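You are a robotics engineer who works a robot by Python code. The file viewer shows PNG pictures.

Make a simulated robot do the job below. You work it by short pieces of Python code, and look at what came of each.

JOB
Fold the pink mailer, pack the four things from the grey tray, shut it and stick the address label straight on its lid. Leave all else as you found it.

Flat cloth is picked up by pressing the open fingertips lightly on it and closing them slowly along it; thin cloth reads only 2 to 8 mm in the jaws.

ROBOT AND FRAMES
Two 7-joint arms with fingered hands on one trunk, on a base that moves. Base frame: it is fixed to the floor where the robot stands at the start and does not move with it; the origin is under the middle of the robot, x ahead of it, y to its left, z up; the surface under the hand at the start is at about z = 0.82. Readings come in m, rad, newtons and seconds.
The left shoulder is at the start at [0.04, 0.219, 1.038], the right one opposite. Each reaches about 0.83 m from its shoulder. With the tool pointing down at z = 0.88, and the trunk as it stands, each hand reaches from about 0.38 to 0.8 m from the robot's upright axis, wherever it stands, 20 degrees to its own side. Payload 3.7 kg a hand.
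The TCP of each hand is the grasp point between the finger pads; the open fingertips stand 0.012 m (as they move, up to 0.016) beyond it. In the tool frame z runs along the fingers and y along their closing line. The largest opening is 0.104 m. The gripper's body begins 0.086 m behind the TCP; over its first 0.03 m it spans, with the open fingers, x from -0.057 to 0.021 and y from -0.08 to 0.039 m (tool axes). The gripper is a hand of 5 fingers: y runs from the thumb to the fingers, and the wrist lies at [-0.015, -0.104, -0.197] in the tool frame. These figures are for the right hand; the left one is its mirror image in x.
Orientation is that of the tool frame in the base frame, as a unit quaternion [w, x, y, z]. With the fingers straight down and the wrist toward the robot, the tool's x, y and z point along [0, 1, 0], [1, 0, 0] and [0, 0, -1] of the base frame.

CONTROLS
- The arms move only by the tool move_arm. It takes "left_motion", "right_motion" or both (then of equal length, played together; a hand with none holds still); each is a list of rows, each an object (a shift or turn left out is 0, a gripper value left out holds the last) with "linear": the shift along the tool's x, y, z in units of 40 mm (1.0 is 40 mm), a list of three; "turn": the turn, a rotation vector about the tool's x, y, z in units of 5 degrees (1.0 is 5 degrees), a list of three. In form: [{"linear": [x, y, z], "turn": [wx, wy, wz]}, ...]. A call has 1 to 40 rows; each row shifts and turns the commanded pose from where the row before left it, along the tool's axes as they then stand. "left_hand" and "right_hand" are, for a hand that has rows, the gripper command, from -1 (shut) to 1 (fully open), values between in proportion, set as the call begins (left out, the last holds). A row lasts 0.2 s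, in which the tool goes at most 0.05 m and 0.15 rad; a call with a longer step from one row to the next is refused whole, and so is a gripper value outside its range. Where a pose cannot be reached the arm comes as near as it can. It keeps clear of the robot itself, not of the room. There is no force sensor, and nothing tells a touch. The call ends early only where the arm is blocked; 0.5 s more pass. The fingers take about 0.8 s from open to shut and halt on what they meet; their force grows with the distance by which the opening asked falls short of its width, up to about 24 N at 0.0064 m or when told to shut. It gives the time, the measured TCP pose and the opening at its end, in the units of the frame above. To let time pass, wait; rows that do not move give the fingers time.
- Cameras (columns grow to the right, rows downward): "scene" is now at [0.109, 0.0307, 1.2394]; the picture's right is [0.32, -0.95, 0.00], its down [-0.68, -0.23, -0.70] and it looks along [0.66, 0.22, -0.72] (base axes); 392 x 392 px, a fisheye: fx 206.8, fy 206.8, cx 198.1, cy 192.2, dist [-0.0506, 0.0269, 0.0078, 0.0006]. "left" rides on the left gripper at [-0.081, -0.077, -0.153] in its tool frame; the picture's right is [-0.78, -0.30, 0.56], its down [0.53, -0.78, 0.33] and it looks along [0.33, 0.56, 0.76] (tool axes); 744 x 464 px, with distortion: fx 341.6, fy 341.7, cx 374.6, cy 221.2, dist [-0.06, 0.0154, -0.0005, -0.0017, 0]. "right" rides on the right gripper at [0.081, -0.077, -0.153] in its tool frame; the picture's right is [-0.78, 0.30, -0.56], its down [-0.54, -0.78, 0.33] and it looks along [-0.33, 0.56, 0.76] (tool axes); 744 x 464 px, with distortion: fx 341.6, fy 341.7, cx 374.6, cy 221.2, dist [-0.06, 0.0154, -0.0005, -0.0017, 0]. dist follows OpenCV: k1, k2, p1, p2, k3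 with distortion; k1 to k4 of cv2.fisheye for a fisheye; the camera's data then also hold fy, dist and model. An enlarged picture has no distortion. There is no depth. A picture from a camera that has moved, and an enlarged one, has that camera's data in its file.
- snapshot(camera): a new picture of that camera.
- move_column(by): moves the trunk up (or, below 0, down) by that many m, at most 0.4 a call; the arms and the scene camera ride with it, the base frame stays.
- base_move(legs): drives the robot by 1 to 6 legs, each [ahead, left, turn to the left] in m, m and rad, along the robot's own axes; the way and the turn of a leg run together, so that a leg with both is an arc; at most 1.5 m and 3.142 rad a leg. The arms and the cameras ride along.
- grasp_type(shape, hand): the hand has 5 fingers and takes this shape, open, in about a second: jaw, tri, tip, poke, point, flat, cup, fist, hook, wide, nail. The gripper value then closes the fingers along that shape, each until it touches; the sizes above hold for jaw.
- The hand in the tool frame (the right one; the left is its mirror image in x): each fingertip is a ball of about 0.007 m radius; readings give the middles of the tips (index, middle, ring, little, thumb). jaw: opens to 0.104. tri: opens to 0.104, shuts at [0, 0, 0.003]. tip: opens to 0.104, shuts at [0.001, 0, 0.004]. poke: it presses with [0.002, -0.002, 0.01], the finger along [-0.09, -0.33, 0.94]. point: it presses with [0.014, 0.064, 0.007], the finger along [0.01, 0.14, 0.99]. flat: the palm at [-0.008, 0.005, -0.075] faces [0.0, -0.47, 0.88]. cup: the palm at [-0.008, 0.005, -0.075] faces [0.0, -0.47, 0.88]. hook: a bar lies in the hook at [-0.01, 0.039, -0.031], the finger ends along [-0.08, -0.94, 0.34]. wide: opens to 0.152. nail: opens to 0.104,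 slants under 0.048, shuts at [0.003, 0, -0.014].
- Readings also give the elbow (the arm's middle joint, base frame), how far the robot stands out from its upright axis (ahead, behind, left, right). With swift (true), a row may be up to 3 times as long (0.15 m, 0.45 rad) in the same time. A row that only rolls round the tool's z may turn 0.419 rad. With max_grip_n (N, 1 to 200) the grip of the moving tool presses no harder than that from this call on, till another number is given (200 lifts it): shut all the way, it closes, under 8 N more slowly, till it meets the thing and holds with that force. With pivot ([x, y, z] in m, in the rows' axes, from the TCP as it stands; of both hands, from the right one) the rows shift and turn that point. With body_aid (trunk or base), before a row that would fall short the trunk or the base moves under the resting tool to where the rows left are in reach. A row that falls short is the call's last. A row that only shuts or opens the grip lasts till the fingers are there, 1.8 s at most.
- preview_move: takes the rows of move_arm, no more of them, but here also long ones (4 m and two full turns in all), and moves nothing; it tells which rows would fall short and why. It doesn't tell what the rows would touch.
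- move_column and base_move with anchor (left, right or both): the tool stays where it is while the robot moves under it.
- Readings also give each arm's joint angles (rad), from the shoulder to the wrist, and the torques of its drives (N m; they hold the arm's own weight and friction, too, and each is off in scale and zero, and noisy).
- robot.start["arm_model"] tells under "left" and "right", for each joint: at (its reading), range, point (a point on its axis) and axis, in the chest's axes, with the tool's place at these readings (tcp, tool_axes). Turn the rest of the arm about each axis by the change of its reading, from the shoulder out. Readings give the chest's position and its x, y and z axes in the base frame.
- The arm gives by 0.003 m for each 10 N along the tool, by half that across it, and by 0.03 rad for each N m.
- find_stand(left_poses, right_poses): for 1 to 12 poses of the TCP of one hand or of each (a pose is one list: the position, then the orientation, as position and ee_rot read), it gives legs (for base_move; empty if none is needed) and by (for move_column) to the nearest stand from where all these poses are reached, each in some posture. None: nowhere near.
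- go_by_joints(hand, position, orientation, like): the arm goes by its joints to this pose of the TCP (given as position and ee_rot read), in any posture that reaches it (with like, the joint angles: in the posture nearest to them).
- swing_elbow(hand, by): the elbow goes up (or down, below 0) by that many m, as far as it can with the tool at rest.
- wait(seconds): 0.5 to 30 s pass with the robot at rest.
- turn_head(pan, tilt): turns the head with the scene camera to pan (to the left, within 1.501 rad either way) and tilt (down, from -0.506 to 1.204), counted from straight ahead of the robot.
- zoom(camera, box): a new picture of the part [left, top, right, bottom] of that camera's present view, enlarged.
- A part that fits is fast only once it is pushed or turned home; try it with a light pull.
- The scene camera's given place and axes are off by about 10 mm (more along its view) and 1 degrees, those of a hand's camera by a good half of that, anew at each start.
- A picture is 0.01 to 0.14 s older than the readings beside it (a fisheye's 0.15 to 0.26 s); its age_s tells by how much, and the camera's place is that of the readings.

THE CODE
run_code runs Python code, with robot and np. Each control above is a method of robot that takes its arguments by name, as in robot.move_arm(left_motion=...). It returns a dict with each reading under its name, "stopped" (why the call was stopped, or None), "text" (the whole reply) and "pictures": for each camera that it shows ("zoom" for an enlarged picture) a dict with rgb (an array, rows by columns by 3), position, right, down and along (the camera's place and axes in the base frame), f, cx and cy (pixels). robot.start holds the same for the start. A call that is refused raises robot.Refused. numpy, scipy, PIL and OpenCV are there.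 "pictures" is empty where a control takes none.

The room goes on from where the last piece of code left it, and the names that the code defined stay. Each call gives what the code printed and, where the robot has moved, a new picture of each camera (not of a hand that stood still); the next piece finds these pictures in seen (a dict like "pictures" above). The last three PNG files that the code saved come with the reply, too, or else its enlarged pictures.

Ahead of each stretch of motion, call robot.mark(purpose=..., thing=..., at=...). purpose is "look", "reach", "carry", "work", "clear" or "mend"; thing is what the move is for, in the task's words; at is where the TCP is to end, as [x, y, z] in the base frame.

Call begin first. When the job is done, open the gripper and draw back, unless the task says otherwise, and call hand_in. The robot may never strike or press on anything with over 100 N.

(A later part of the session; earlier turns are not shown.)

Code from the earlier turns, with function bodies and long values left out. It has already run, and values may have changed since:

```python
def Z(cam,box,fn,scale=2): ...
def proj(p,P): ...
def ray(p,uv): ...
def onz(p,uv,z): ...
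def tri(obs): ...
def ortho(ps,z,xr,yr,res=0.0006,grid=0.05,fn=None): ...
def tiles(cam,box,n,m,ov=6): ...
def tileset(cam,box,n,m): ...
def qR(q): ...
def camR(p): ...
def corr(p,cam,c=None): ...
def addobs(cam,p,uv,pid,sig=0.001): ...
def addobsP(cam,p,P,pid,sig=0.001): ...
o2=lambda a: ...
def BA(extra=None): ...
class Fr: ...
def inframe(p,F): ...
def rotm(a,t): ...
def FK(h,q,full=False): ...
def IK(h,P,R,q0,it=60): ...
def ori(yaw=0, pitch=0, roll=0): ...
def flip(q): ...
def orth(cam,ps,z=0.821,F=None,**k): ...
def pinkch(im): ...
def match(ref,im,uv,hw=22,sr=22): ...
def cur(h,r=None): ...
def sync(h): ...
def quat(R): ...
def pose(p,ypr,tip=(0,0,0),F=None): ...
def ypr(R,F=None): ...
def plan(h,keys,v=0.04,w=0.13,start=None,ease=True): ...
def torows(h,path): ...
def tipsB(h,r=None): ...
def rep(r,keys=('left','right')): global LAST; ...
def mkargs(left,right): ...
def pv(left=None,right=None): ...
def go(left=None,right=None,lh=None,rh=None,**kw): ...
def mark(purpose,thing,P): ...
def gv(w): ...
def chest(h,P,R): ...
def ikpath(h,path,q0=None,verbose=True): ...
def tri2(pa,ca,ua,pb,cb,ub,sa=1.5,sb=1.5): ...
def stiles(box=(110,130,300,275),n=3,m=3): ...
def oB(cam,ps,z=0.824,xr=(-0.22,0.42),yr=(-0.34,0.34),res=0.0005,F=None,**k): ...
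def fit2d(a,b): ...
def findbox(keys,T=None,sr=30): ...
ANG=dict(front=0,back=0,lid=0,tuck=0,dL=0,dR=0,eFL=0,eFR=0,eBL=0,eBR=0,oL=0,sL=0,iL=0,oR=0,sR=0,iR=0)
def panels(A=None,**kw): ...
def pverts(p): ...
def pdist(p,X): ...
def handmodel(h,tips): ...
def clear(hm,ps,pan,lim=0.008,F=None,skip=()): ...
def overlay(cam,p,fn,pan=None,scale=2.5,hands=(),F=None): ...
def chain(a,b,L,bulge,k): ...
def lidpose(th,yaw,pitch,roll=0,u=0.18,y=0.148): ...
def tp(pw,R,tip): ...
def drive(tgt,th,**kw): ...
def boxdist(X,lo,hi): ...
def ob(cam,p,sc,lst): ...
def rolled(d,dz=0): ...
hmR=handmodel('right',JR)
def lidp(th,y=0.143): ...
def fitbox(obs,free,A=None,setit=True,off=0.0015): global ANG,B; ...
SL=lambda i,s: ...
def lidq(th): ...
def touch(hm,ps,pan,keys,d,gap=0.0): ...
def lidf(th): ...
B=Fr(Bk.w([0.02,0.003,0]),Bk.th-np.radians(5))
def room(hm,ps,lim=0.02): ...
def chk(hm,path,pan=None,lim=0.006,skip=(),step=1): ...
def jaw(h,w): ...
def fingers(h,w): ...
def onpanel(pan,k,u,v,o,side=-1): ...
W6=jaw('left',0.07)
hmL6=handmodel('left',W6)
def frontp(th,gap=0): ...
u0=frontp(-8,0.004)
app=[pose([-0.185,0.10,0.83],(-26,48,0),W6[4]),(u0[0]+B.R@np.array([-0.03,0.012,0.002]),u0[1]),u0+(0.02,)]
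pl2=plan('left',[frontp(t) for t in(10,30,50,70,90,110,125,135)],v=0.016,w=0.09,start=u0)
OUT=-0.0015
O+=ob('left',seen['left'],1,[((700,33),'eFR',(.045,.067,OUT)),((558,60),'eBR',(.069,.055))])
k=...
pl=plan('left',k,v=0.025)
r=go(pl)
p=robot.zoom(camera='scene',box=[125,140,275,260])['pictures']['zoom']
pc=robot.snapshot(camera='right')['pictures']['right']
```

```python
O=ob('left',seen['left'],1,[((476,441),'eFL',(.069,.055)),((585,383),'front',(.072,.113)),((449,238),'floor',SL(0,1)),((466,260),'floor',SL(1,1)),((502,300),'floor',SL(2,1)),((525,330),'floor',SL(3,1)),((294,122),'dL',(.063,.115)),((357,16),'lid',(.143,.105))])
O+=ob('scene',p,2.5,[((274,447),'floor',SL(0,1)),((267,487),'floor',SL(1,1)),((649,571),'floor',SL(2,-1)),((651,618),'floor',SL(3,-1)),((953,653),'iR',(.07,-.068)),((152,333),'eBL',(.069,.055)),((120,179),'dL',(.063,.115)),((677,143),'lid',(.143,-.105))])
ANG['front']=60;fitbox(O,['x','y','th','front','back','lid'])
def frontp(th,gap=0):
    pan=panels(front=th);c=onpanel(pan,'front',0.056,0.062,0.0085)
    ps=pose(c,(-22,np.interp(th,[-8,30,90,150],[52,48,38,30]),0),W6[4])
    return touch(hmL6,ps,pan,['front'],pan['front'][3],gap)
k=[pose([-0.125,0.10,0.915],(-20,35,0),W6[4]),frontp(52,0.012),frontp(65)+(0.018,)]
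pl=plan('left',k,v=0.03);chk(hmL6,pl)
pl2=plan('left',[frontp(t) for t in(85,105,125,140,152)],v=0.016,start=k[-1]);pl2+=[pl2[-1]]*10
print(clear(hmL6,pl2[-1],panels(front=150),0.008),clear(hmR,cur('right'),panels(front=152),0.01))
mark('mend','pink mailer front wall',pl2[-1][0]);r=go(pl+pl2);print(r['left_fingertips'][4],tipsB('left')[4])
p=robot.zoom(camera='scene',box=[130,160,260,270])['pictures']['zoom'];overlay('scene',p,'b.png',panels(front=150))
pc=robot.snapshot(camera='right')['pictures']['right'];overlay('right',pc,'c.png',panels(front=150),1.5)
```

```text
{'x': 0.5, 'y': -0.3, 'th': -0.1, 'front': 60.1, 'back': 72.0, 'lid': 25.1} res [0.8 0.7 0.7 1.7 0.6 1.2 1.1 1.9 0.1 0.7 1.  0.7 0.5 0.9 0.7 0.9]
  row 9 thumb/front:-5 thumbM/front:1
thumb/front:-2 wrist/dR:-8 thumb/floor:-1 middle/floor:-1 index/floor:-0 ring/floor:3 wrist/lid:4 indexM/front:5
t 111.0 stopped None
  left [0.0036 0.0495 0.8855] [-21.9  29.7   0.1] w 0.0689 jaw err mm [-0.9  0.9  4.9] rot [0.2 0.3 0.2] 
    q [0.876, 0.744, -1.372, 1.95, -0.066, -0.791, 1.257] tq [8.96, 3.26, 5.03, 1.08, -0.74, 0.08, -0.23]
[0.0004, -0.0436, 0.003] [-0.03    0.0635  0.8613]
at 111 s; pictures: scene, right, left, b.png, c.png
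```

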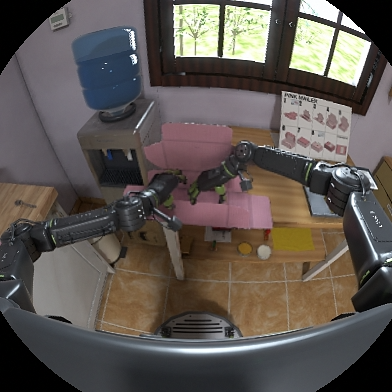

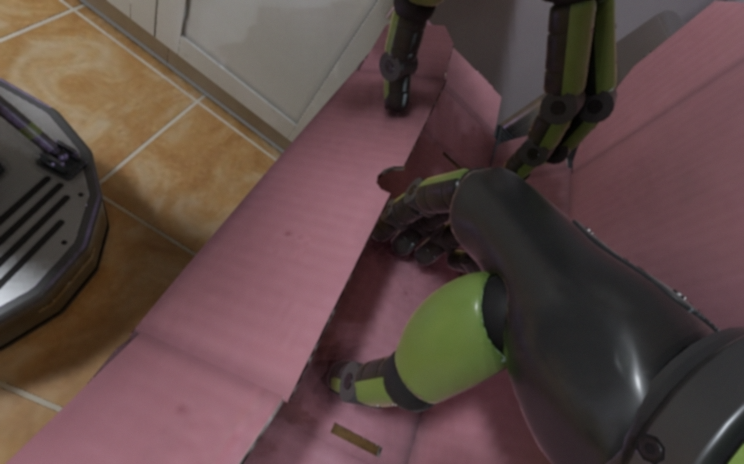

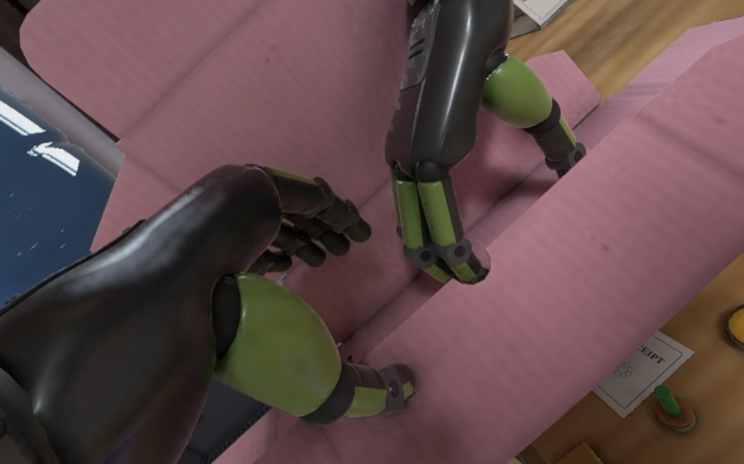

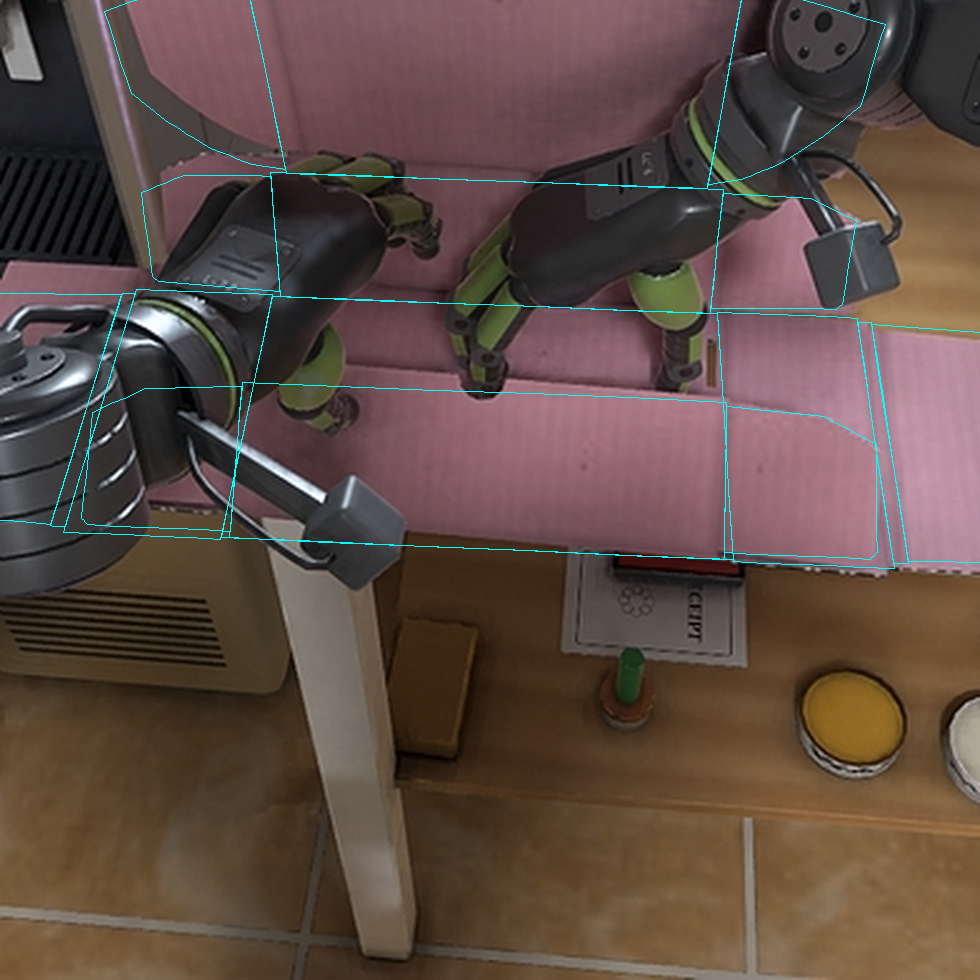

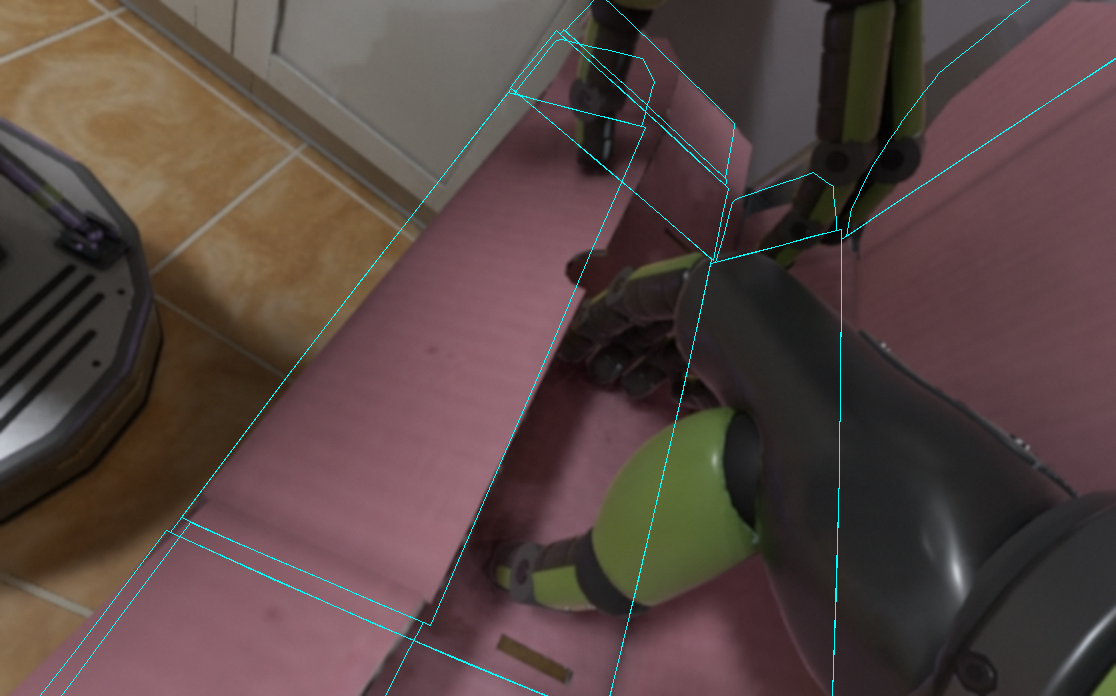

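```python
O=ob('scene',p,2.5,[((711,340),'floor',SL(0,-1)),((712,387),'floor',SL(1,-1)),((885,575),'oR',(.0725,-.075)),((158,172),'eBL',(.069,.055)),((8,263),'iL',(.07,.068))])
O+=ob('right',pc,1.5,[((430,601),'front',(.072,-.113,OUT)),((499,640),'floor',SL(1,-1)),((570,677),'floor',SL(0,-1)),((751,147),'iL',(.07,.068))])
ANG['front']=143
fitbox(O,['x','y','th','front','back']);print(tipsB('right')[[0,4]])
k=[frontp(t,0.002) for t in(128,110,90,70)]+[pose([-0.115,0.10,0.915],(-20,30,0),W6[4]),pose([-0.06,0.20,0.945],(-10,5,-15),W6[4])]
pl=plan('left',k,v=0.025)
mark('clear','pink mailer front wall',pl[-1][0]);r=go(pl);print(B.l(r['left_elbow']))
p=robot.zoom(camera='scene',box=[125,140,275,260])['pictures']['zoom'];overlay('scene',p,'b.png',panels(front=80))
```

```text
{'x': 6.5, 'y': 0.5, 'th': -3.3, 'front': 141.4, 'back': 71.7} res [1.1 1.9 0.3 0.1 1.  2.2 1.9 1.9 3.3]
[[-0.0004 -0.0061  0.8321]
 [ 0.0141 -0.0894  0.8325]]
t 113.9 stopped None
  left [-0.0202  0.1931  0.9536] [-10.    5.3 -15.4] w 0.0703 jaw err mm [-2.3 -0.3  1.8] rot [-0.5 -0.2 -0. ] 
    q [1.269, 1.087, -1.398, 1.838, 1.251, -0.749, 0.614] tq [10.72, 3.58, 7.68, 1.06, -0.31, 0.93, -0.17]
[-0.3767  0.437   1.1487]
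at 114 s; pictures: scene, right, left, b.png
```

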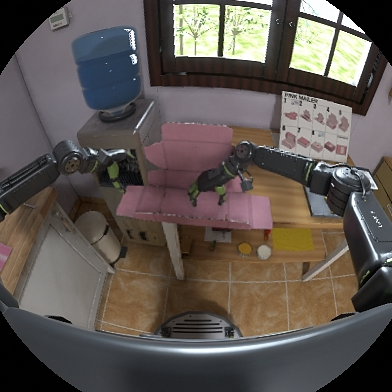

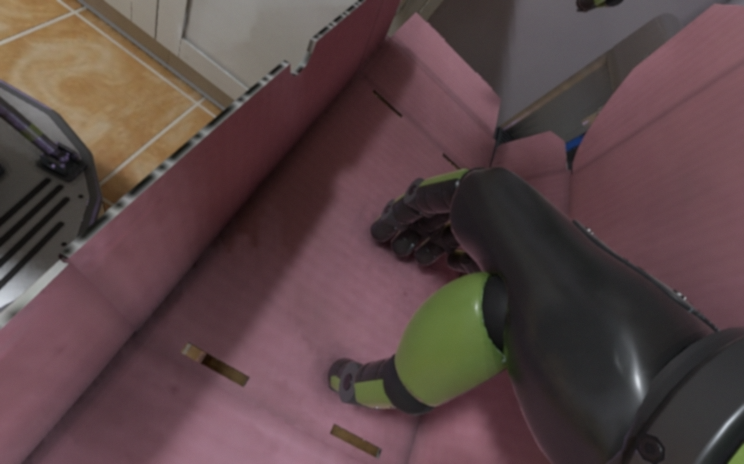

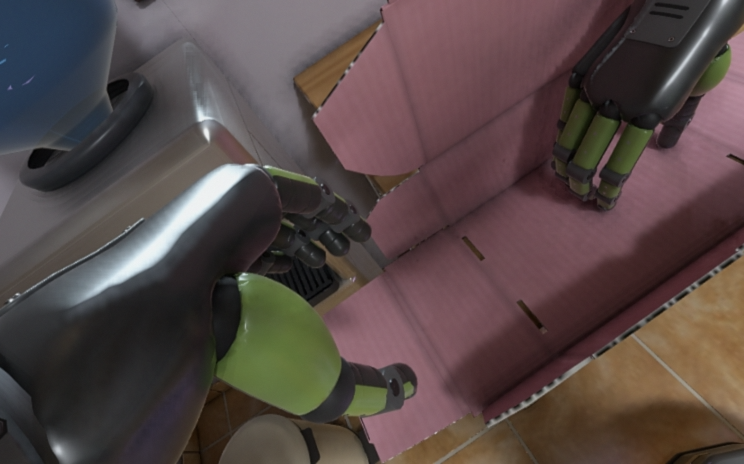

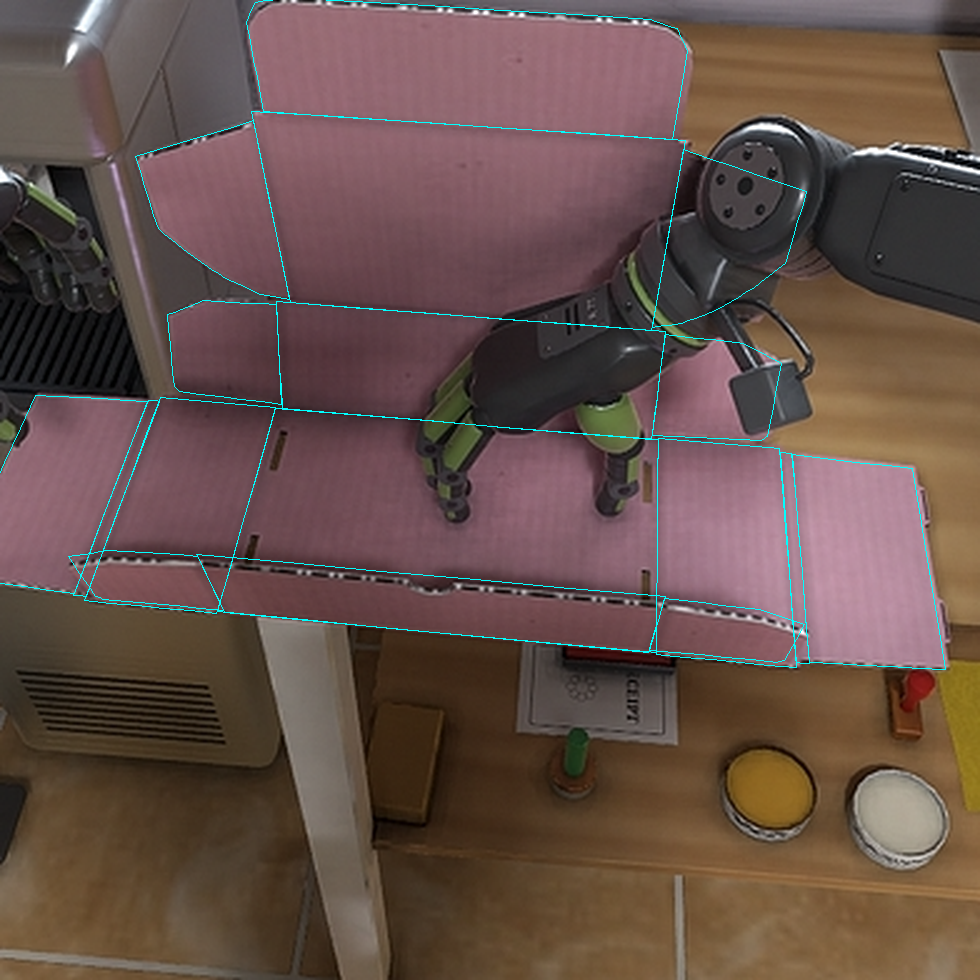

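```python
ANG.update(front=77,eFL=0,eFR=0)
def earp(h,k,e,J,tip,ori_,wall,u=0.050,v=0.046,gap=0,pan=None):
    w='front' if k[1]=='F' else 'back';pan=panels(**{k:e,w:wall});c=onpanel(pan,k,u,v,0.0085);hm=handmodel(h,J)
    return touch(hm,pose(c,ori_,J[tip]),pan,[k],pan[k][3],gap),pan,hm
W7=jaw('left',0.07);W2=jaw('left',0.026)
def eFLp(e,gap=0): return earp('left','eFL',e,W7,4,(np.interp(e,[0,150],[-10,-12]),np.interp(e,[0,60,150],[8,4,-8]),np.interp(e,[0,90],[-8,-12])),np.interp(e,[0,20,70,100,155],[77,84,84,76,70]),gap=gap)
def eBLp(e,gap=0): return earp('left','eBL',e,W2,0,(np.interp(e,[0,90,150],[5,0,-10]),np.interp(e,[0,90,150],[-5,5,25]),np.interp(e,[0,45,90,150],[-28,-25,-18,-12])),np.interp(e,[0,20,70,100,155],[72,78,78,72,66]),u=np.interp(e,[0,45],[0.056,0.051]),gap=gap)
for e in(-3,20,45,70,90,110,130,150):
    ps,pan,hm=eFLp(e);print('F',e,B.l(ps[0]+ps[1]@W7[4]),clear(hm,ps,pan,0.008),room(hm,ps))
ANG['eFL']=79
for e in(-5,20,45,70,90,110,130,150):
    ps,pan,hm=eBLp(e);print('B',e,B.l(ps[0]+ps[1]@W2[0]),clear(hm,ps,pan,0.008),room(hm,ps))
ANG['eFL']=0
def hh(hmA,psA,hmB,psB):
    a=psA[0]+hmA[0]@psA[1].T;b=psB[0]+hmB[0]@psB[1].T;d=np.linalg.norm(a[:,None]-b[None],axis=2)-hmA[1][:,None]-hmB[1][None];i,j=np.unravel_index(d.argmin(),d.shape);return '%s/%s:%.0f'%(hmA[2][i],hmB[2][j],d.min()*1000)
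for f in(eFLp,eBLp): ps,pan,hm=f(150);print(hh(hm,ps,hmR,cur('right')))
```

```text
F -3 [-0.0954  0.1625  0.8648] thumbM/eFL:0 thumb/eFL:0 
F 20 [-0.0697  0.1629  0.8692] thumb/eFL:-0 thumbM/eFL:3 
F 45 [-0.0496  0.1544  0.8713] thumb/eFL:0 thumbM/eFL:2 
F 70 [-0.035   0.1381  0.8729] thumb/eFL:0 thumbM/eFL:2 
F 90 [-0.034   0.1215  0.8774] thumb/eFL:-0 thumbM/eFL:1 
F 110 [-0.0378  0.1039  0.8799] thumb/eFL:0 thumbM/eFL:2 
F 130 [-0.0459  0.0874  0.8794] thumb/eFL:0 thumbM/eFL:3 
F 150 [-0.0588  0.0739  0.8767] thumb/eFL:-0 thumbM/eFL:4 
B -5 [0.1293 0.1654 0.8529] thumb/eBL:-7 thumbM/eBL:5 
B 20 [0.101  0.1767 0.8638] thumb/eBL:-6 thumbM/eBL:4 
B 45 [0.0542 0.1551 0.8737] index/eBL:0 indexM/eBL:8 
B 70 [0.0395 0.1384 0.8769] index/eBL:-0 indexM/eBL:6 
B 90 [0.0377 0.1215 0.8808] thumbM/eFL:-4 thumb/eFL:-1 index/eBL:0 indexM/eBL:3 
B 110 [0.041  0.1035 0.8826] thumbM/eFL:-2 index/eBL:-0 indexM/eBL:1 thumb/eFL:2 
B 130 [0.0492 0.0867 0.8815] index/eBL:-0 indexM/eBL:2 middleM/eBL:8 
B 150 [0.0622 0.0731 0.8778] index/eBL:-0 middleM/eBL:3 middle/eBL:3 indexM/eBL:4 
index/middleM:30
index/ringM:61
at 114 s; pictures: none, as the robot has not moved
```

```python
def touch(hm,ps,pan,keys,d,gap=0.0,back=0.03,only=None):
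    d=B.R@np.array(d,float)/np.linalg.norm(d);P=ps[0]-d*back;sel=np.array([only is None or n.startswith(only) for n in hm[2]])
    for i in range(40):
        X=B.l(P+hm[0][sel]@ps[1].T);m=min((pdist(pan[k],X)-hm[1][sel]).min() for k in keys)-gap
        if m<0.0002: break
        P=P+d*m
    return (P,ps[1])
def earp(h,k,e,J,tip,ori_,wall,u=0.050,v=0.046,gap=0):
    w='front' if k[1]=='F' else 'back';pan=panels(**{k:e,w:wall});c=onpanel(pan,k,u,v,0.0085);hm=handmodel(h,J)
    return touch(hm,pose(c,ori_,J[tip]),pan,[k],pan[k][3],gap,only=('thumb',) if tip==4 else('index','middle','ring','little')),pan,hm
s0=eFLp(-3,0.008)[0];up=lambda ps,dz,*a:(ps[0]+[0,0,dz],ps[1])+a
pl=plan('left',[up((s0[0]+B.R@np.array([-0.006,0,0]),s0[1]),0.045),s0+(0.02,)],v=0.03);chk(hmL6,pl)
pl2=plan('left',[eFLp(e)[0] for e in(5,25,45,70,90,110,130,145,158)],v=0.016,start=s0);pl2+=[pl2[-1]]*2
pv(pl+pl2)
mark('work','pink mailer front left ear',pl2[-1][0]);r=go(pl+pl2);print(tipsB('left')[4])
pc=robot.snapshot(camera='right')['pictures']['right'];overlay('right',pc,'c.png',panels(front=70,eFL=143),1.5)
p=robot.zoom(camera='scene',box=[125,160,235,250])['pictures']['zoom'];overlay('scene',p,'b.png',panels(front=70,eFL=143))
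```

```text
every row is in reach
left fingertips at the last pose, as now bent (base frame): [[0.226, 0.595, 0.866], [0.224, 0.612, 0.862], [0.223, 0.628, 0.863], [0.224, 0.647, 0.872], [0.141, 0.593, 0.877]]
t 118.2 stopped None
  left [-0.0236  0.0618  0.8757] [-11.9  -7.9 -12. ] w 0.0679 jaw err mm [-1.1  0.3  3.8] rot [-0.  -0.1  0.1] 
    q [1.248, 0.667, -1.511, 1.707, 1.049, -0.974, 0.906] tq [13.08, 2.37, 7.1, 2.27, -0.21, 0.54, -0.14]
[-0.0656  0.0695  0.8792]
at 118 s; pictures: scene, right, left, c.png, b.png
```

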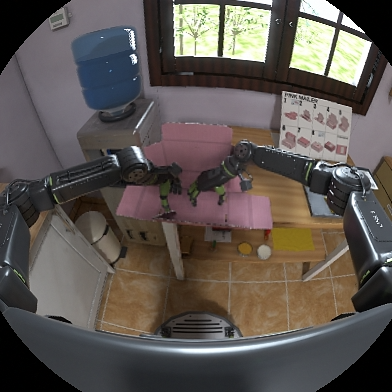

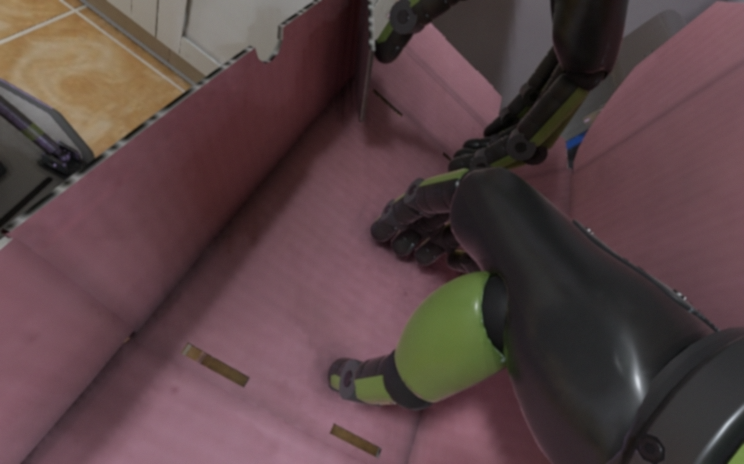

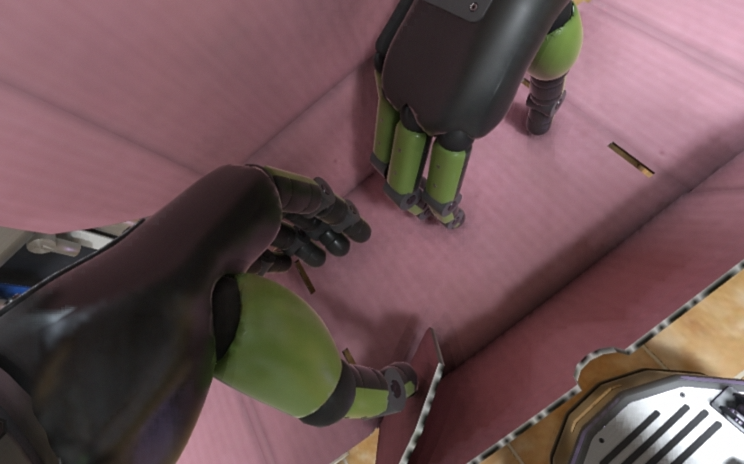

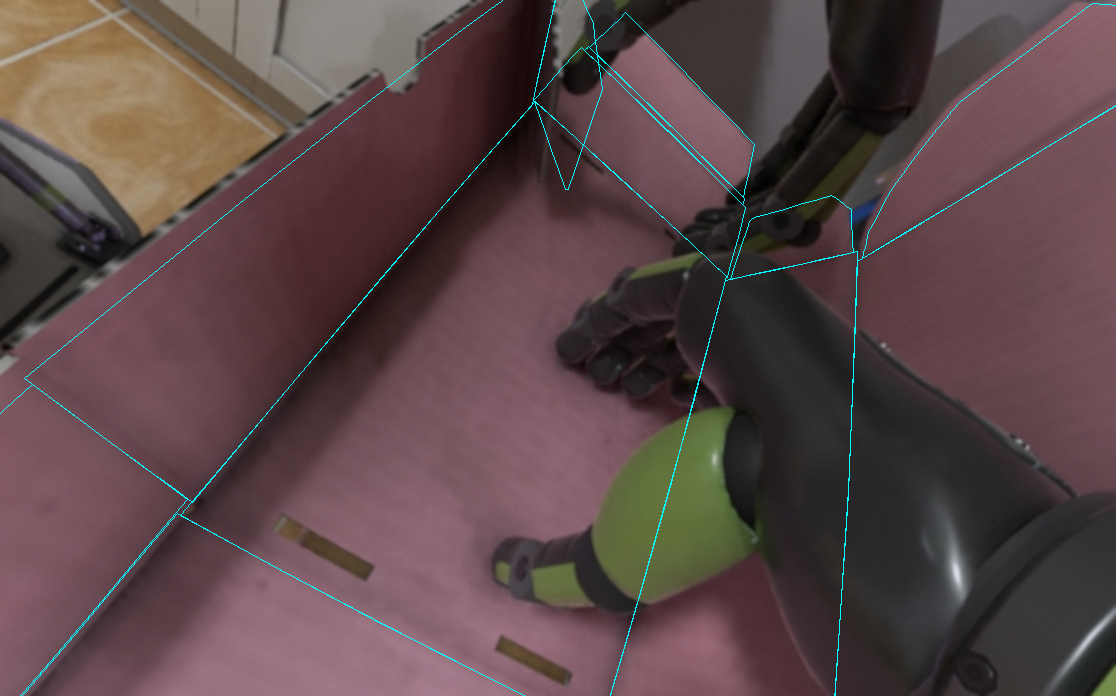

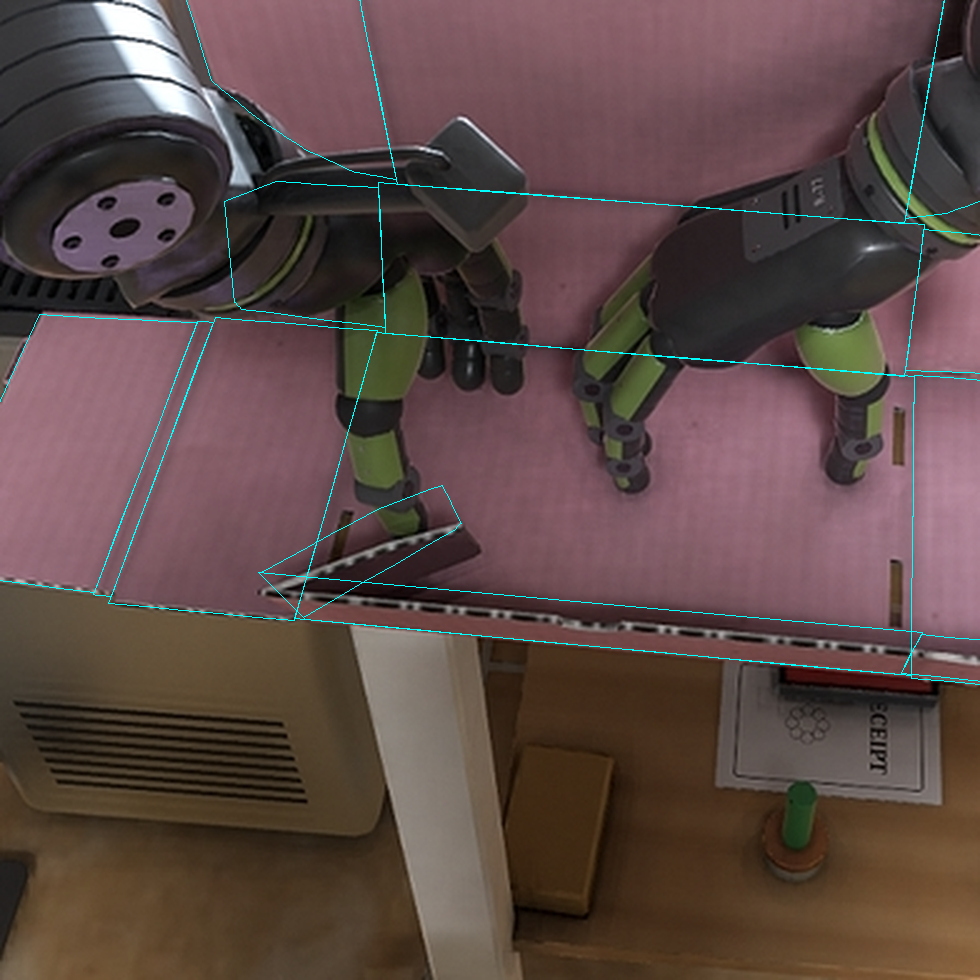

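```python
pl=plan('left',[eFLp(e,0.002)[0] for e in(135,110,85)]+[up(eFLp(70,0.006)[0],0.045)],v=0.024)
mark('clear','pink mailer front left ear',pl[-1][0]);r=go(pl)
ANG['eFL']=87
W2=jaw('left',0.02);hmL2=handmodel('left',W2)
def eBLp(e,gap=0): return earp('left','eBL',e,W2,0,(np.interp(e,[0,90,150],[5,0,-10]),np.interp(e,[0,90,115,155],[-5,-8,0,22]),np.interp(e,[0,45,90,150],[-28,-25,-18,-12])),np.interp(e,[0,20,70,100,155],[72,78,78,72,66]),u=np.interp(e,[0,45],[0.056,0.050]),v=0.044,gap=gap)
for e in(-5,20,45,70,90,110,130,150):
    ps,pan,hm=eBLp(e);print('B',e,B.l(ps[0]+ps[1]@W2[0]),clear(hm,ps,pan,0.008),room(hm,ps))
s0=eBLp(-5,0.006)[0];sh=lambda ps,d,*a:(ps[0]+B.R@np.array(d,float),ps[1])+a
pl=plan('left',[sh(s0,[-0.025,0.045,0.055]),sh(s0,[0,0.025,0.025]),s0+(0.015,)],v=0.03);chk(hmL2,pl);pv(pl)
p=robot.zoom(camera='scene',box=[125,160,235,250])['pictures']['zoom'];overlay('scene',p,'b.png')
```

```text
t 119.9 stopped None
  left [0.0042 0.1377 0.9242] [-10.8   2.4 -11.2] w 0.0721 jaw err mm [-0.9  1.4  1.4] rot [-0.   0.2  0.1] 
    q [1.295, 0.876, -1.463, 1.77, 1.063, -0.846, 0.789] tq [12.91, 2.32, 7.27, 1.27, -0.3, 0.78, -0.18]
B -5 [0.1009 0.168  0.86  ] middle/eBL:0 index/eBL:1 indexM/eBL:5 
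B 20 [0.0731 0.166  0.8677] index/eBL:0 middle/eBL:5 
B 45 [0.0544 0.1544 0.8716] index/eBL:-0 thumb/eBL:7 palm/dL:8 
B 70 [0.04   0.1381 0.8747] palm/dL:-3 index/eBL:0 indexP/dL:0 indexM/eBL:7 thumb/eBL:7 middleP/dL:8 
B 90 [0.0381 0.1215 0.8786] index/eBL:-0 indexM/eBL:3 palm/dL:6 
B 110 [0.0411 0.1044 0.8805] indexM/eBL:-0 index/eBL:0 thumbM/eFL:5 thumb/eFL:7 
B 130 [0.0485 0.0882 0.8796] indexM/eBL:0 index/eBL:1 middleM/eBL:7 middle/eBL:7 
B 150 [0.0618 0.0739 0.8757] index/eBL:-0 middleM/eBL:1 middle/eBL:1 indexM/eBL:1 
  row 6 index/eBL:2
  row 7 index/eBL:5 middle/eBL:6
every row is in reach
left fingertips at the last pose, as now bent (base frame): [[0.298, 0.747, 0.859], [0.292, 0.761, 0.851], [0.287, 0.776, 0.846], [0.28, 0.795, 0.85], [0.218, 0.72, 0.864]]
at 120 s; pictures: scene, left, b.png
```

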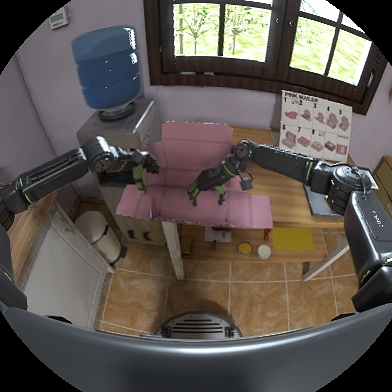

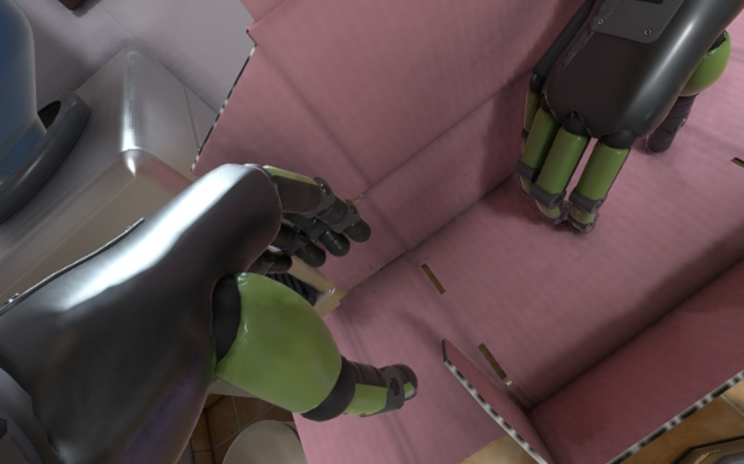

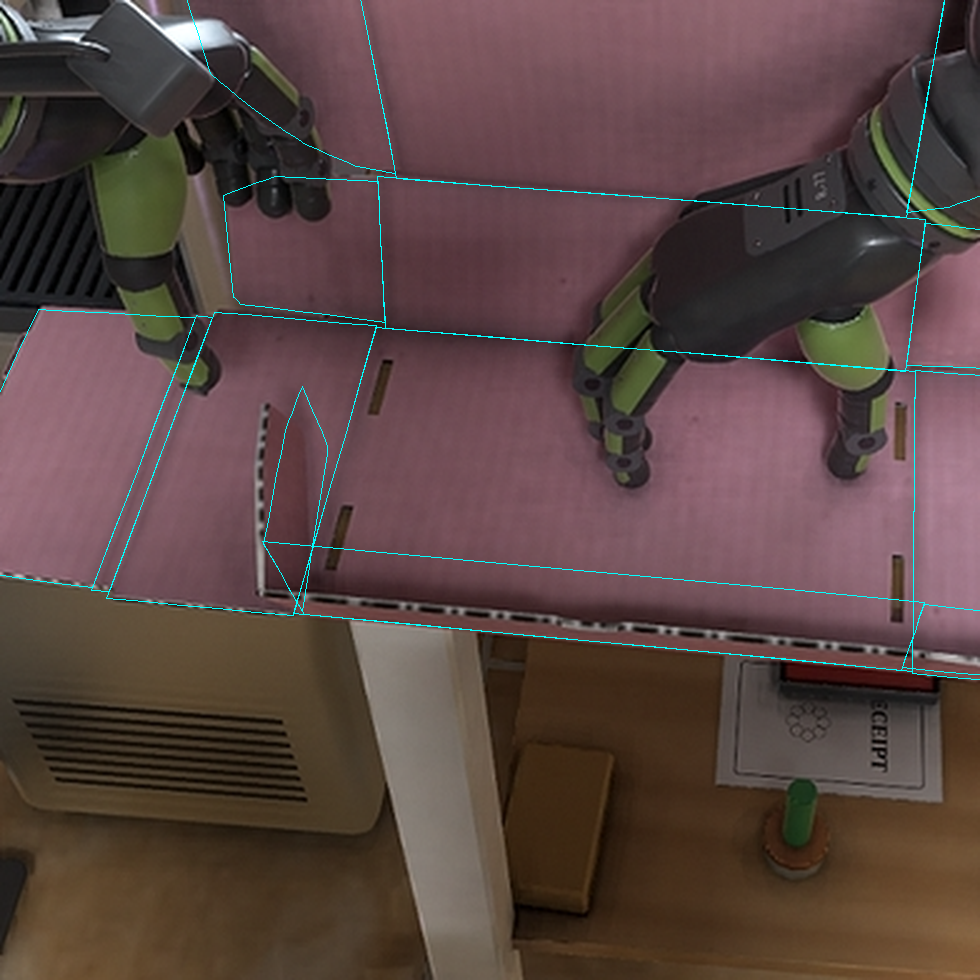

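```python
O=ob('scene',p,2.5,[((388,360),'floor',SL(0,1)),((375,414),'floor',SL(1,1)),((347,506),'floor',SL(2,1)),((331,570),'floor',SL(3,1)),((900,403),'floor',SL(0,-1)),((897,621),'floor',SL(3,-1)),((266,404),'eFL',(.069,.055,0)),((261,594),'front',(.072,.113,0)),((223,195),'eBL',(.069,.055))])
O+=ob('left',seen['left'],1,[((444,363),'eFL',(.069,.055,0)),((444,340),'eFL',(.069,.006,0)),((424,265),'floor',SL(0,1)),((442,292),'floor',SL(1,1)),((482,345),'floor',SL(2,1)),((197,176),'dL',(.063,.115))])
ANG.update(front=64,eFL=78);fitbox(O,['x','y','th','front','eFL','back','lid'])
```

```text
{'x': 0.7, 'y': -1.9, 'th': 0.1, 'front': 62.8, 'eFL': 79.5, 'back': 70.3, 'lid': 29.3} res [0.5 0.3 0.7 0.5 0.3 0.4 0.5 0.9 2.  1.1 0.6 0.8 1.1 1.1 1.3]
at 120 s; pictures: none, as the robot has not moved
```

```python
def eBLp(e,gap=0): return earp('left','eBL',e,W2,0,(np.interp(e,[0,90,150],[5,0,-10]),np.interp(e,[0,60,90,115,155],[-5,2,-2,3,22]),np.interp(e,[0,45,90,150],[-28,-25,-18,-12])),np.interp(e,[0,20,70,100,155],[70,74,74,70,66]),u=np.interp(e,[0,45],[0.056,0.051]),v=0.042,gap=gap)
s0=eBLp(-5,0.008)[0]
pl=plan('left',[sh(s0,[-0.03,0.05,0.06]),sh(s0,[0.002,0.03,0.025]),s0+(0.015,)],v=0.03);chk(hmL2,pl)
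pl2=plan('left',[eBLp(e)[0] for e in(5,25,45,70,90,110,130,145,157)],v=0.016,start=s0);pl2+=[pl2[-1]]*2
for e in(45,70,90,110,157): ps,pan,hm=eBLp(e);print('B',e,clear(hm,ps,pan,0.005))
pv(pl+pl2)
mark('reach','pink mailer back left ear',s0[0]);r=go(pl,lh=gv(0.02))
mark('work','pink mailer back left ear',pl2[-1][0]);r=go(pl2);print(tipsB('left')[0])
p=robot.zoom(camera='scene',box=[125,150,235,240])['pictures']['zoom'];overlay('scene',p,'b.png',panels(back=66,eBL=150))
```

```text
row 6 index/eBL:6
B 45 index/eBL:-0
B 70 index/eBL:0
B 90 index/eBL:0 indexM/eBL:3
B 110 index/eBL:0 indexM/eBL:0
B 157 middleM/eBL:-0 middle/eBL:0 index/eBL:1 indexM/eBL:3
every row is in reach
left fingertips at the last pose, as now bent (base frame): [[0.289, 0.633, 0.884], [0.289, 0.65, 0.881], [0.287, 0.666, 0.882], [0.282, 0.684, 0.891], [0.211, 0.629, 0.852]]
t 122.0 stopped None
  left [0.0901 0.1717 0.8587] [  4.9  -4.9 -28.3] w 0.0189 jaw err mm [-1.3 -1.5  1.6] rot [-0.3 -0.2 -0.1] 
    q [1.168, 0.668, -1.388, 1.155, 1.464, -0.672, 0.562] tq [15.0, 3.47, 6.27, 1.75, -0.05, 0.8, -0.15]
t 125.3 stopped None
  left [0.048  0.078  0.8712] [ -9.9  21.8 -12.4] w 0.0196 jaw err mm [-1.7 -1.2  2.3] rot [-0.4  0.2 -0. ] 
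    q [1.004, 0.717, -1.389, 1.684, 0.307, -0.588, 1.215] tq [13.27, 3.5, 6.78, 2.85, -0.54, 0.5, -0.18]
[0.0635 0.0685 0.8755]
at 125 s; pictures: scene, left, b.png
```

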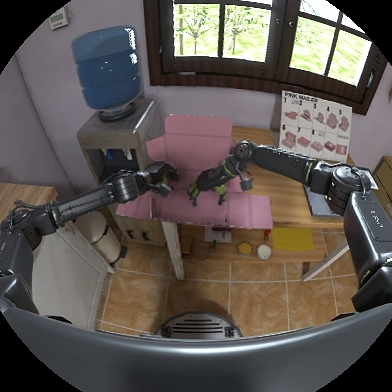

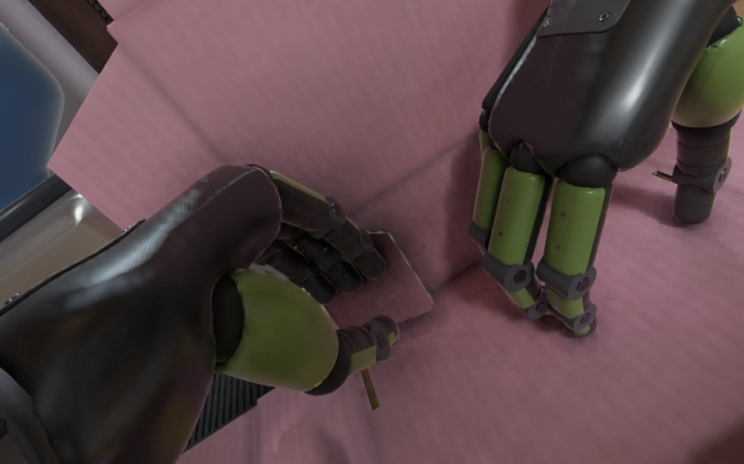

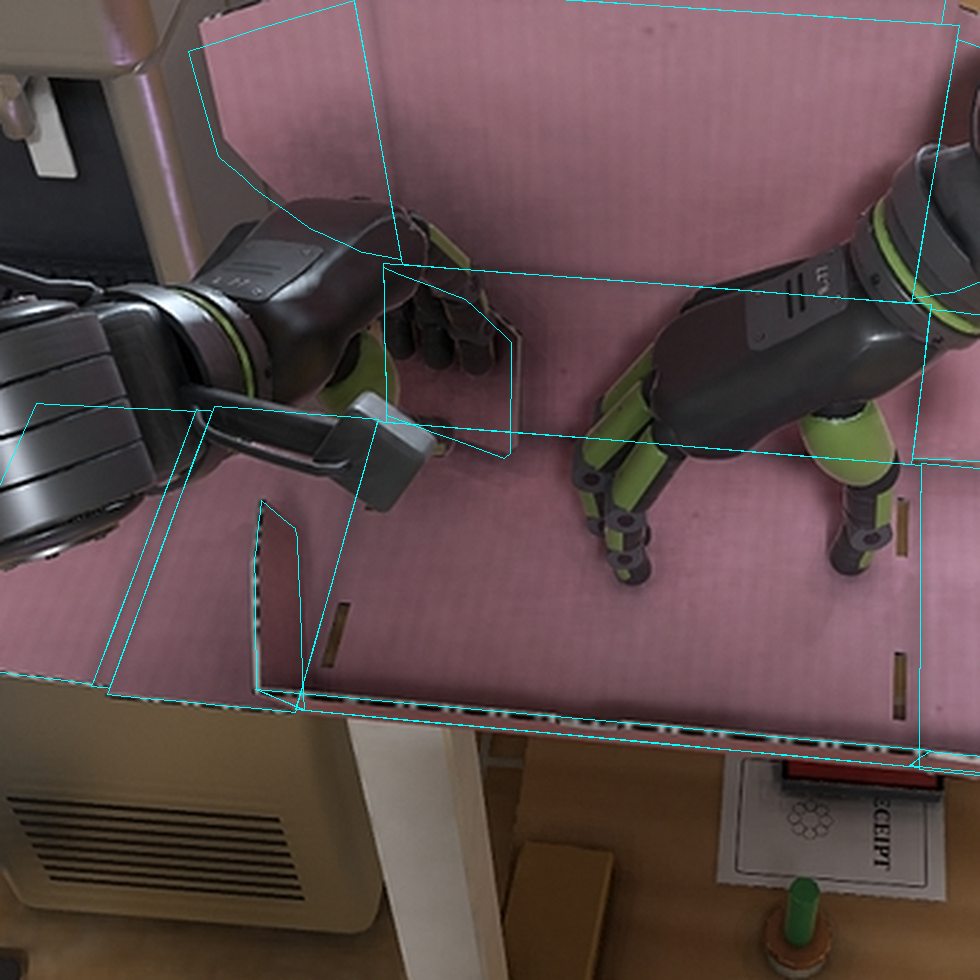

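```python
pl=plan('left',[eBLp(e,0.002)[0] for e in(135,112)]+[sh(eBLp(92,0.004)[0],[-0.002,0,0.012]),sh(eBLp(85,0.008)[0],[-0.02,0.005,0.05]),pose([-0.05,0.13,0.955],(-20,20,-5))],v=0.024)
chk(hmL2,pl,panels(eBL=80,back=66),0.004)
mark('clear','pink mailer back left ear',pl[-1][0]);r=go(pl,lh=gv(0.05))
ANG['eBL']=80
p=robot.zoom(camera='scene',box=[125,140,245,240])['pictures']['zoom'];overlay('scene',p,'b.png',panels(back=66))
pc=robot.snapshot(camera='right')['pictures']['right'];overlay('right',pc,'c.png',panels(back=66),1.5)
```

```text
row 0 ringM/eBL:-3 little/eBL:-2 littleM/eBL:-1 ring/eBL:-1
  row 1 ringM/eBL:-9 ring/eBL:-9 middleM/eBL:4
  row 2 middleM/eBL:-8 middle/eBL:-6 ring/eBL:1 ringM/eBL:3 middleP/eBL:3
  row 3 indexM/eBL:-8 index/eBL:-8 middle/eBL:2
  row 4 index/eBL:-1
t 127.9 stopped None
  left [-0.0513  0.1298  0.956 ] [-19.9  20.1  -4.9] w 0.0498 jaw err mm [-1.3 -0.2  1. ] rot [ 0.  -0.1  0.1] 
    q [1.216, 1.098, -1.48, 2.147, 0.579, -0.677, 1.011] tq [10.15, 3.06, 6.46, 1.53, -0.49, 0.67, -0.21]
at 128 s; pictures: scene, left, b.png, c.png
```

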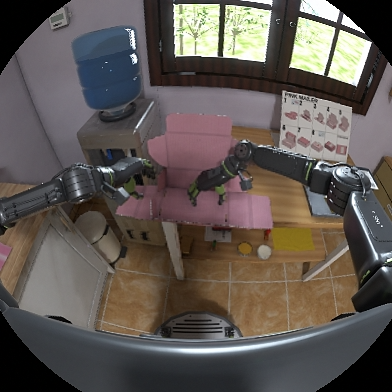

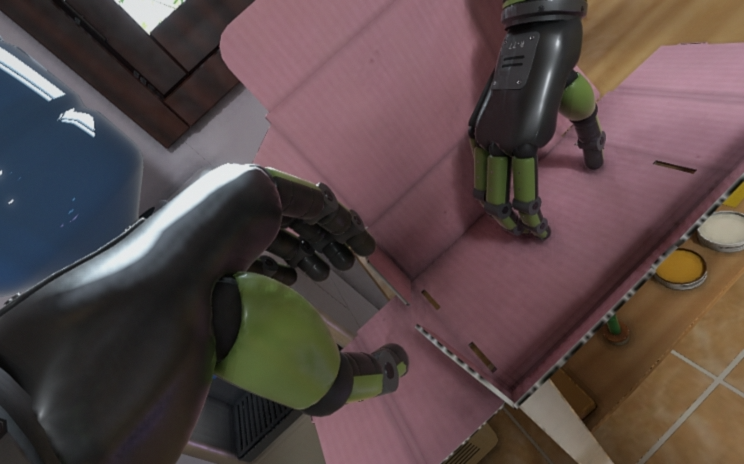

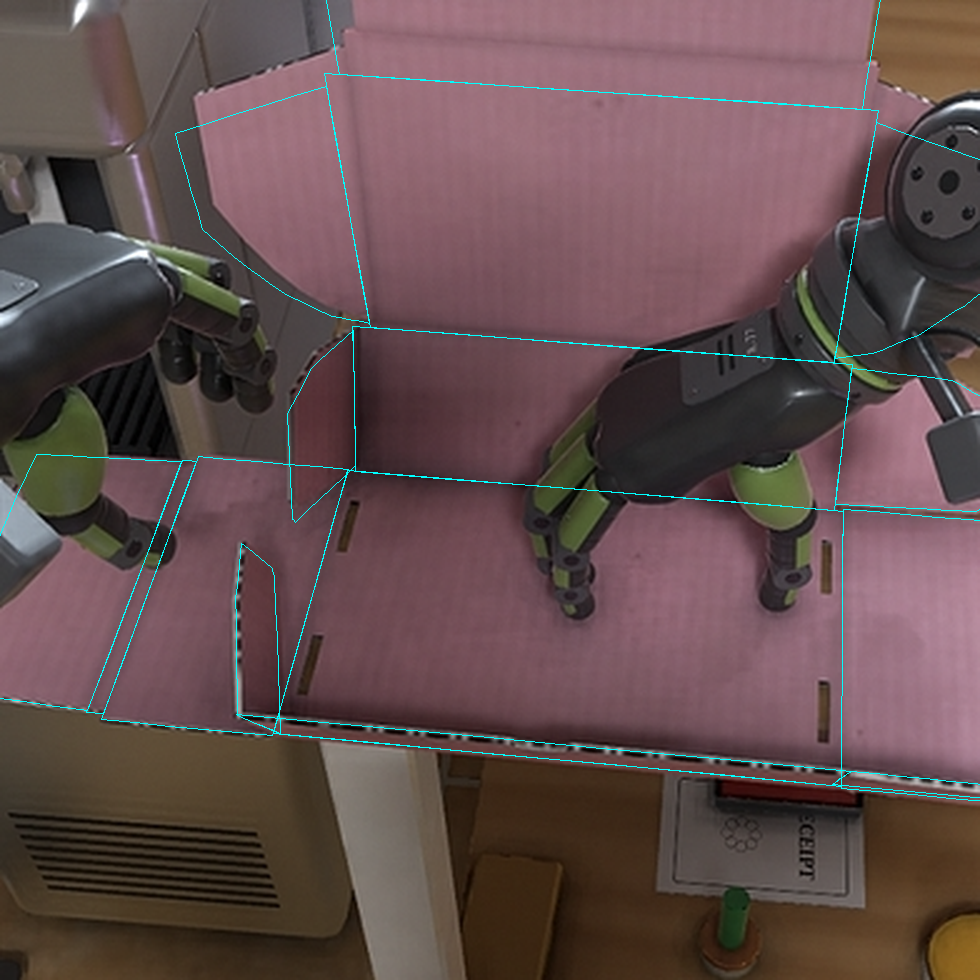

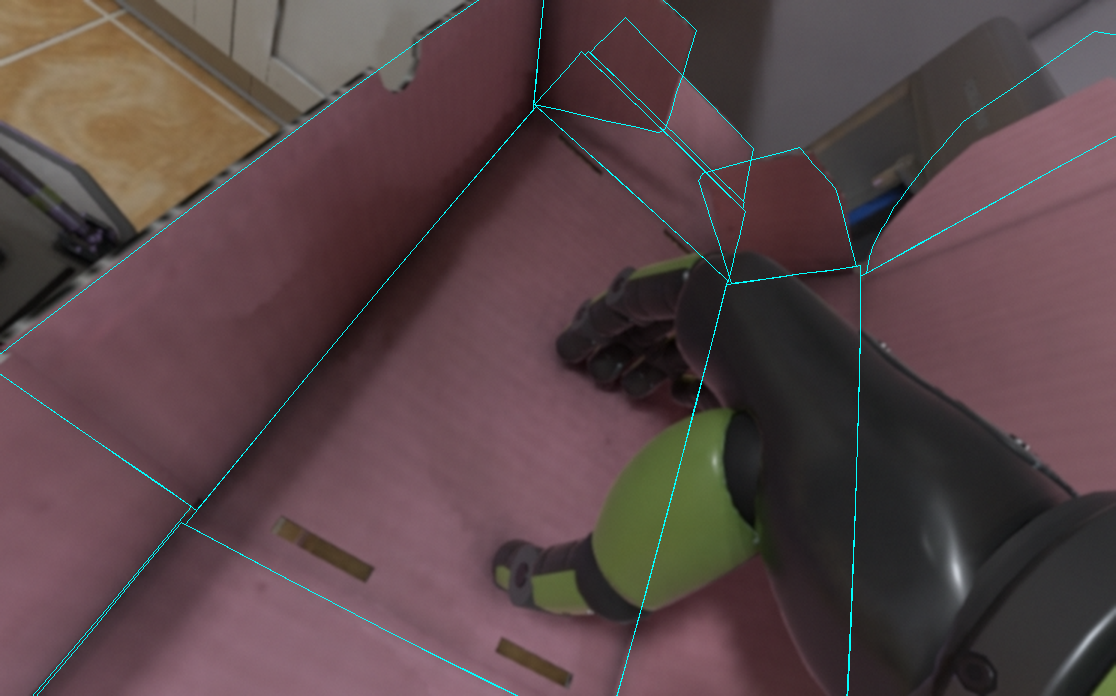

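```python
O=ob('scene',p,2.5,[((355,501),'floor',SL(0,1)),((343,551),'floor',SL(1,1)),((318,635),'floor',SL(2,1)),((303,694),'floor',SL(3,1)),((826,541),'floor',SL(0,-1)),((824,741),'floor',SL(3,-1)),((242,544),'eFL',(.069,.055,0)),((238,715),'front',(.072,.113,0)),((291,400),'eBL',(.069,.055,0)),((195,97),'dL',(.063,.115)),((344,30),'lid',(.143,.105)),((878,62),'lid',(.143,-.105))])
O+=ob('right',pc,1.5,[((800,152),'eBL',(.069,.055)),((708,172),'eBL',(.069,.006))])
ANG.update(back=64,lid=22);fitbox(O,['x','y','th','front','eFL','eBL','back','lid','dL'])
W5=jaw('left',0.05);hmL5=handmodel('left',W5)
def flapp(b,gap=0):
    pan=panels(back=b);c=onpanel(pan,'dL',0.050,0.082,0.0085)
    return touch(hmL5,pose(c,(0,0,-38),W5[0]),pan,['dL'],pan['dL'][3],gap,0.01,('index','middle'))
a0=flapp(ANG['back'],0.007);a1=flapp(78)
k1=[sh(a0,[-0.06,0.05,0.02]),sh(a0,[0,0.035,0.01]),a0+(0.02,),a1+(0.012,),sh(flapp(75,0.004),[0,0.04,0.01],0.025)]
def frontp(th,gap=0):
    pan=panels(front=th);c=onpanel(pan,'front',0.056,0.095,0.0085)
    return touch(hmL5,pose(c,(-25,38,0),W5[4]),pan,['front'],pan['front'][3],gap,0.012,('thumb',))
k2=[pose([-0.06,0.17,0.965],(-15,22,-15)),sh(frontp(60,0.012),[0,0.01,0.035]),frontp(60,0.008)+(0.02,),frontp(91)+(0.012,)]
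pl=plan('left',k1+k2,v=0.035);chk(hmL5,pl,lim=0.004);print(len(pl));pv(pl)
```

```text
{'x': -0.1, 'y': -0.3, 'th': 0.0, 'front': 62.8, 'eFL': 79.2, 'eBL': 79.7, 'back': 63.3, 'lid': 18.9, 'dL': 10.0} res [0.5 0.4 0.8 0.1 0.3 0.2 0.1 0.3 2.1 0.3 0.4 0.5 3.1 0.9]
  row 10 index/dL:-6 middle/dL:-2 indexM/dL:-1
  row 11 indexM/dL:-2 index/dL:-2 middle/dL:0 middleM/dL:1
  row 25 thumb/front:-2
  row 26 thumbM/front:-10 thumb/front:-8 thumbM/eFL:-1 thumb/eFL:1
  row 27 thumbM/front:-4 thumb/front:-1 thumbM/eFL:0 thumb/eFL:3
28
every row is in reach
left fingertips at the last pose, as now bent (base frame): [[0.169, 0.597, 0.92], [0.172, 0.614, 0.92], [0.172, 0.63, 0.924], [0.167, 0.645, 0.934], [0.119, 0.609, 0.881]]
at 128 s; pictures: scene
```

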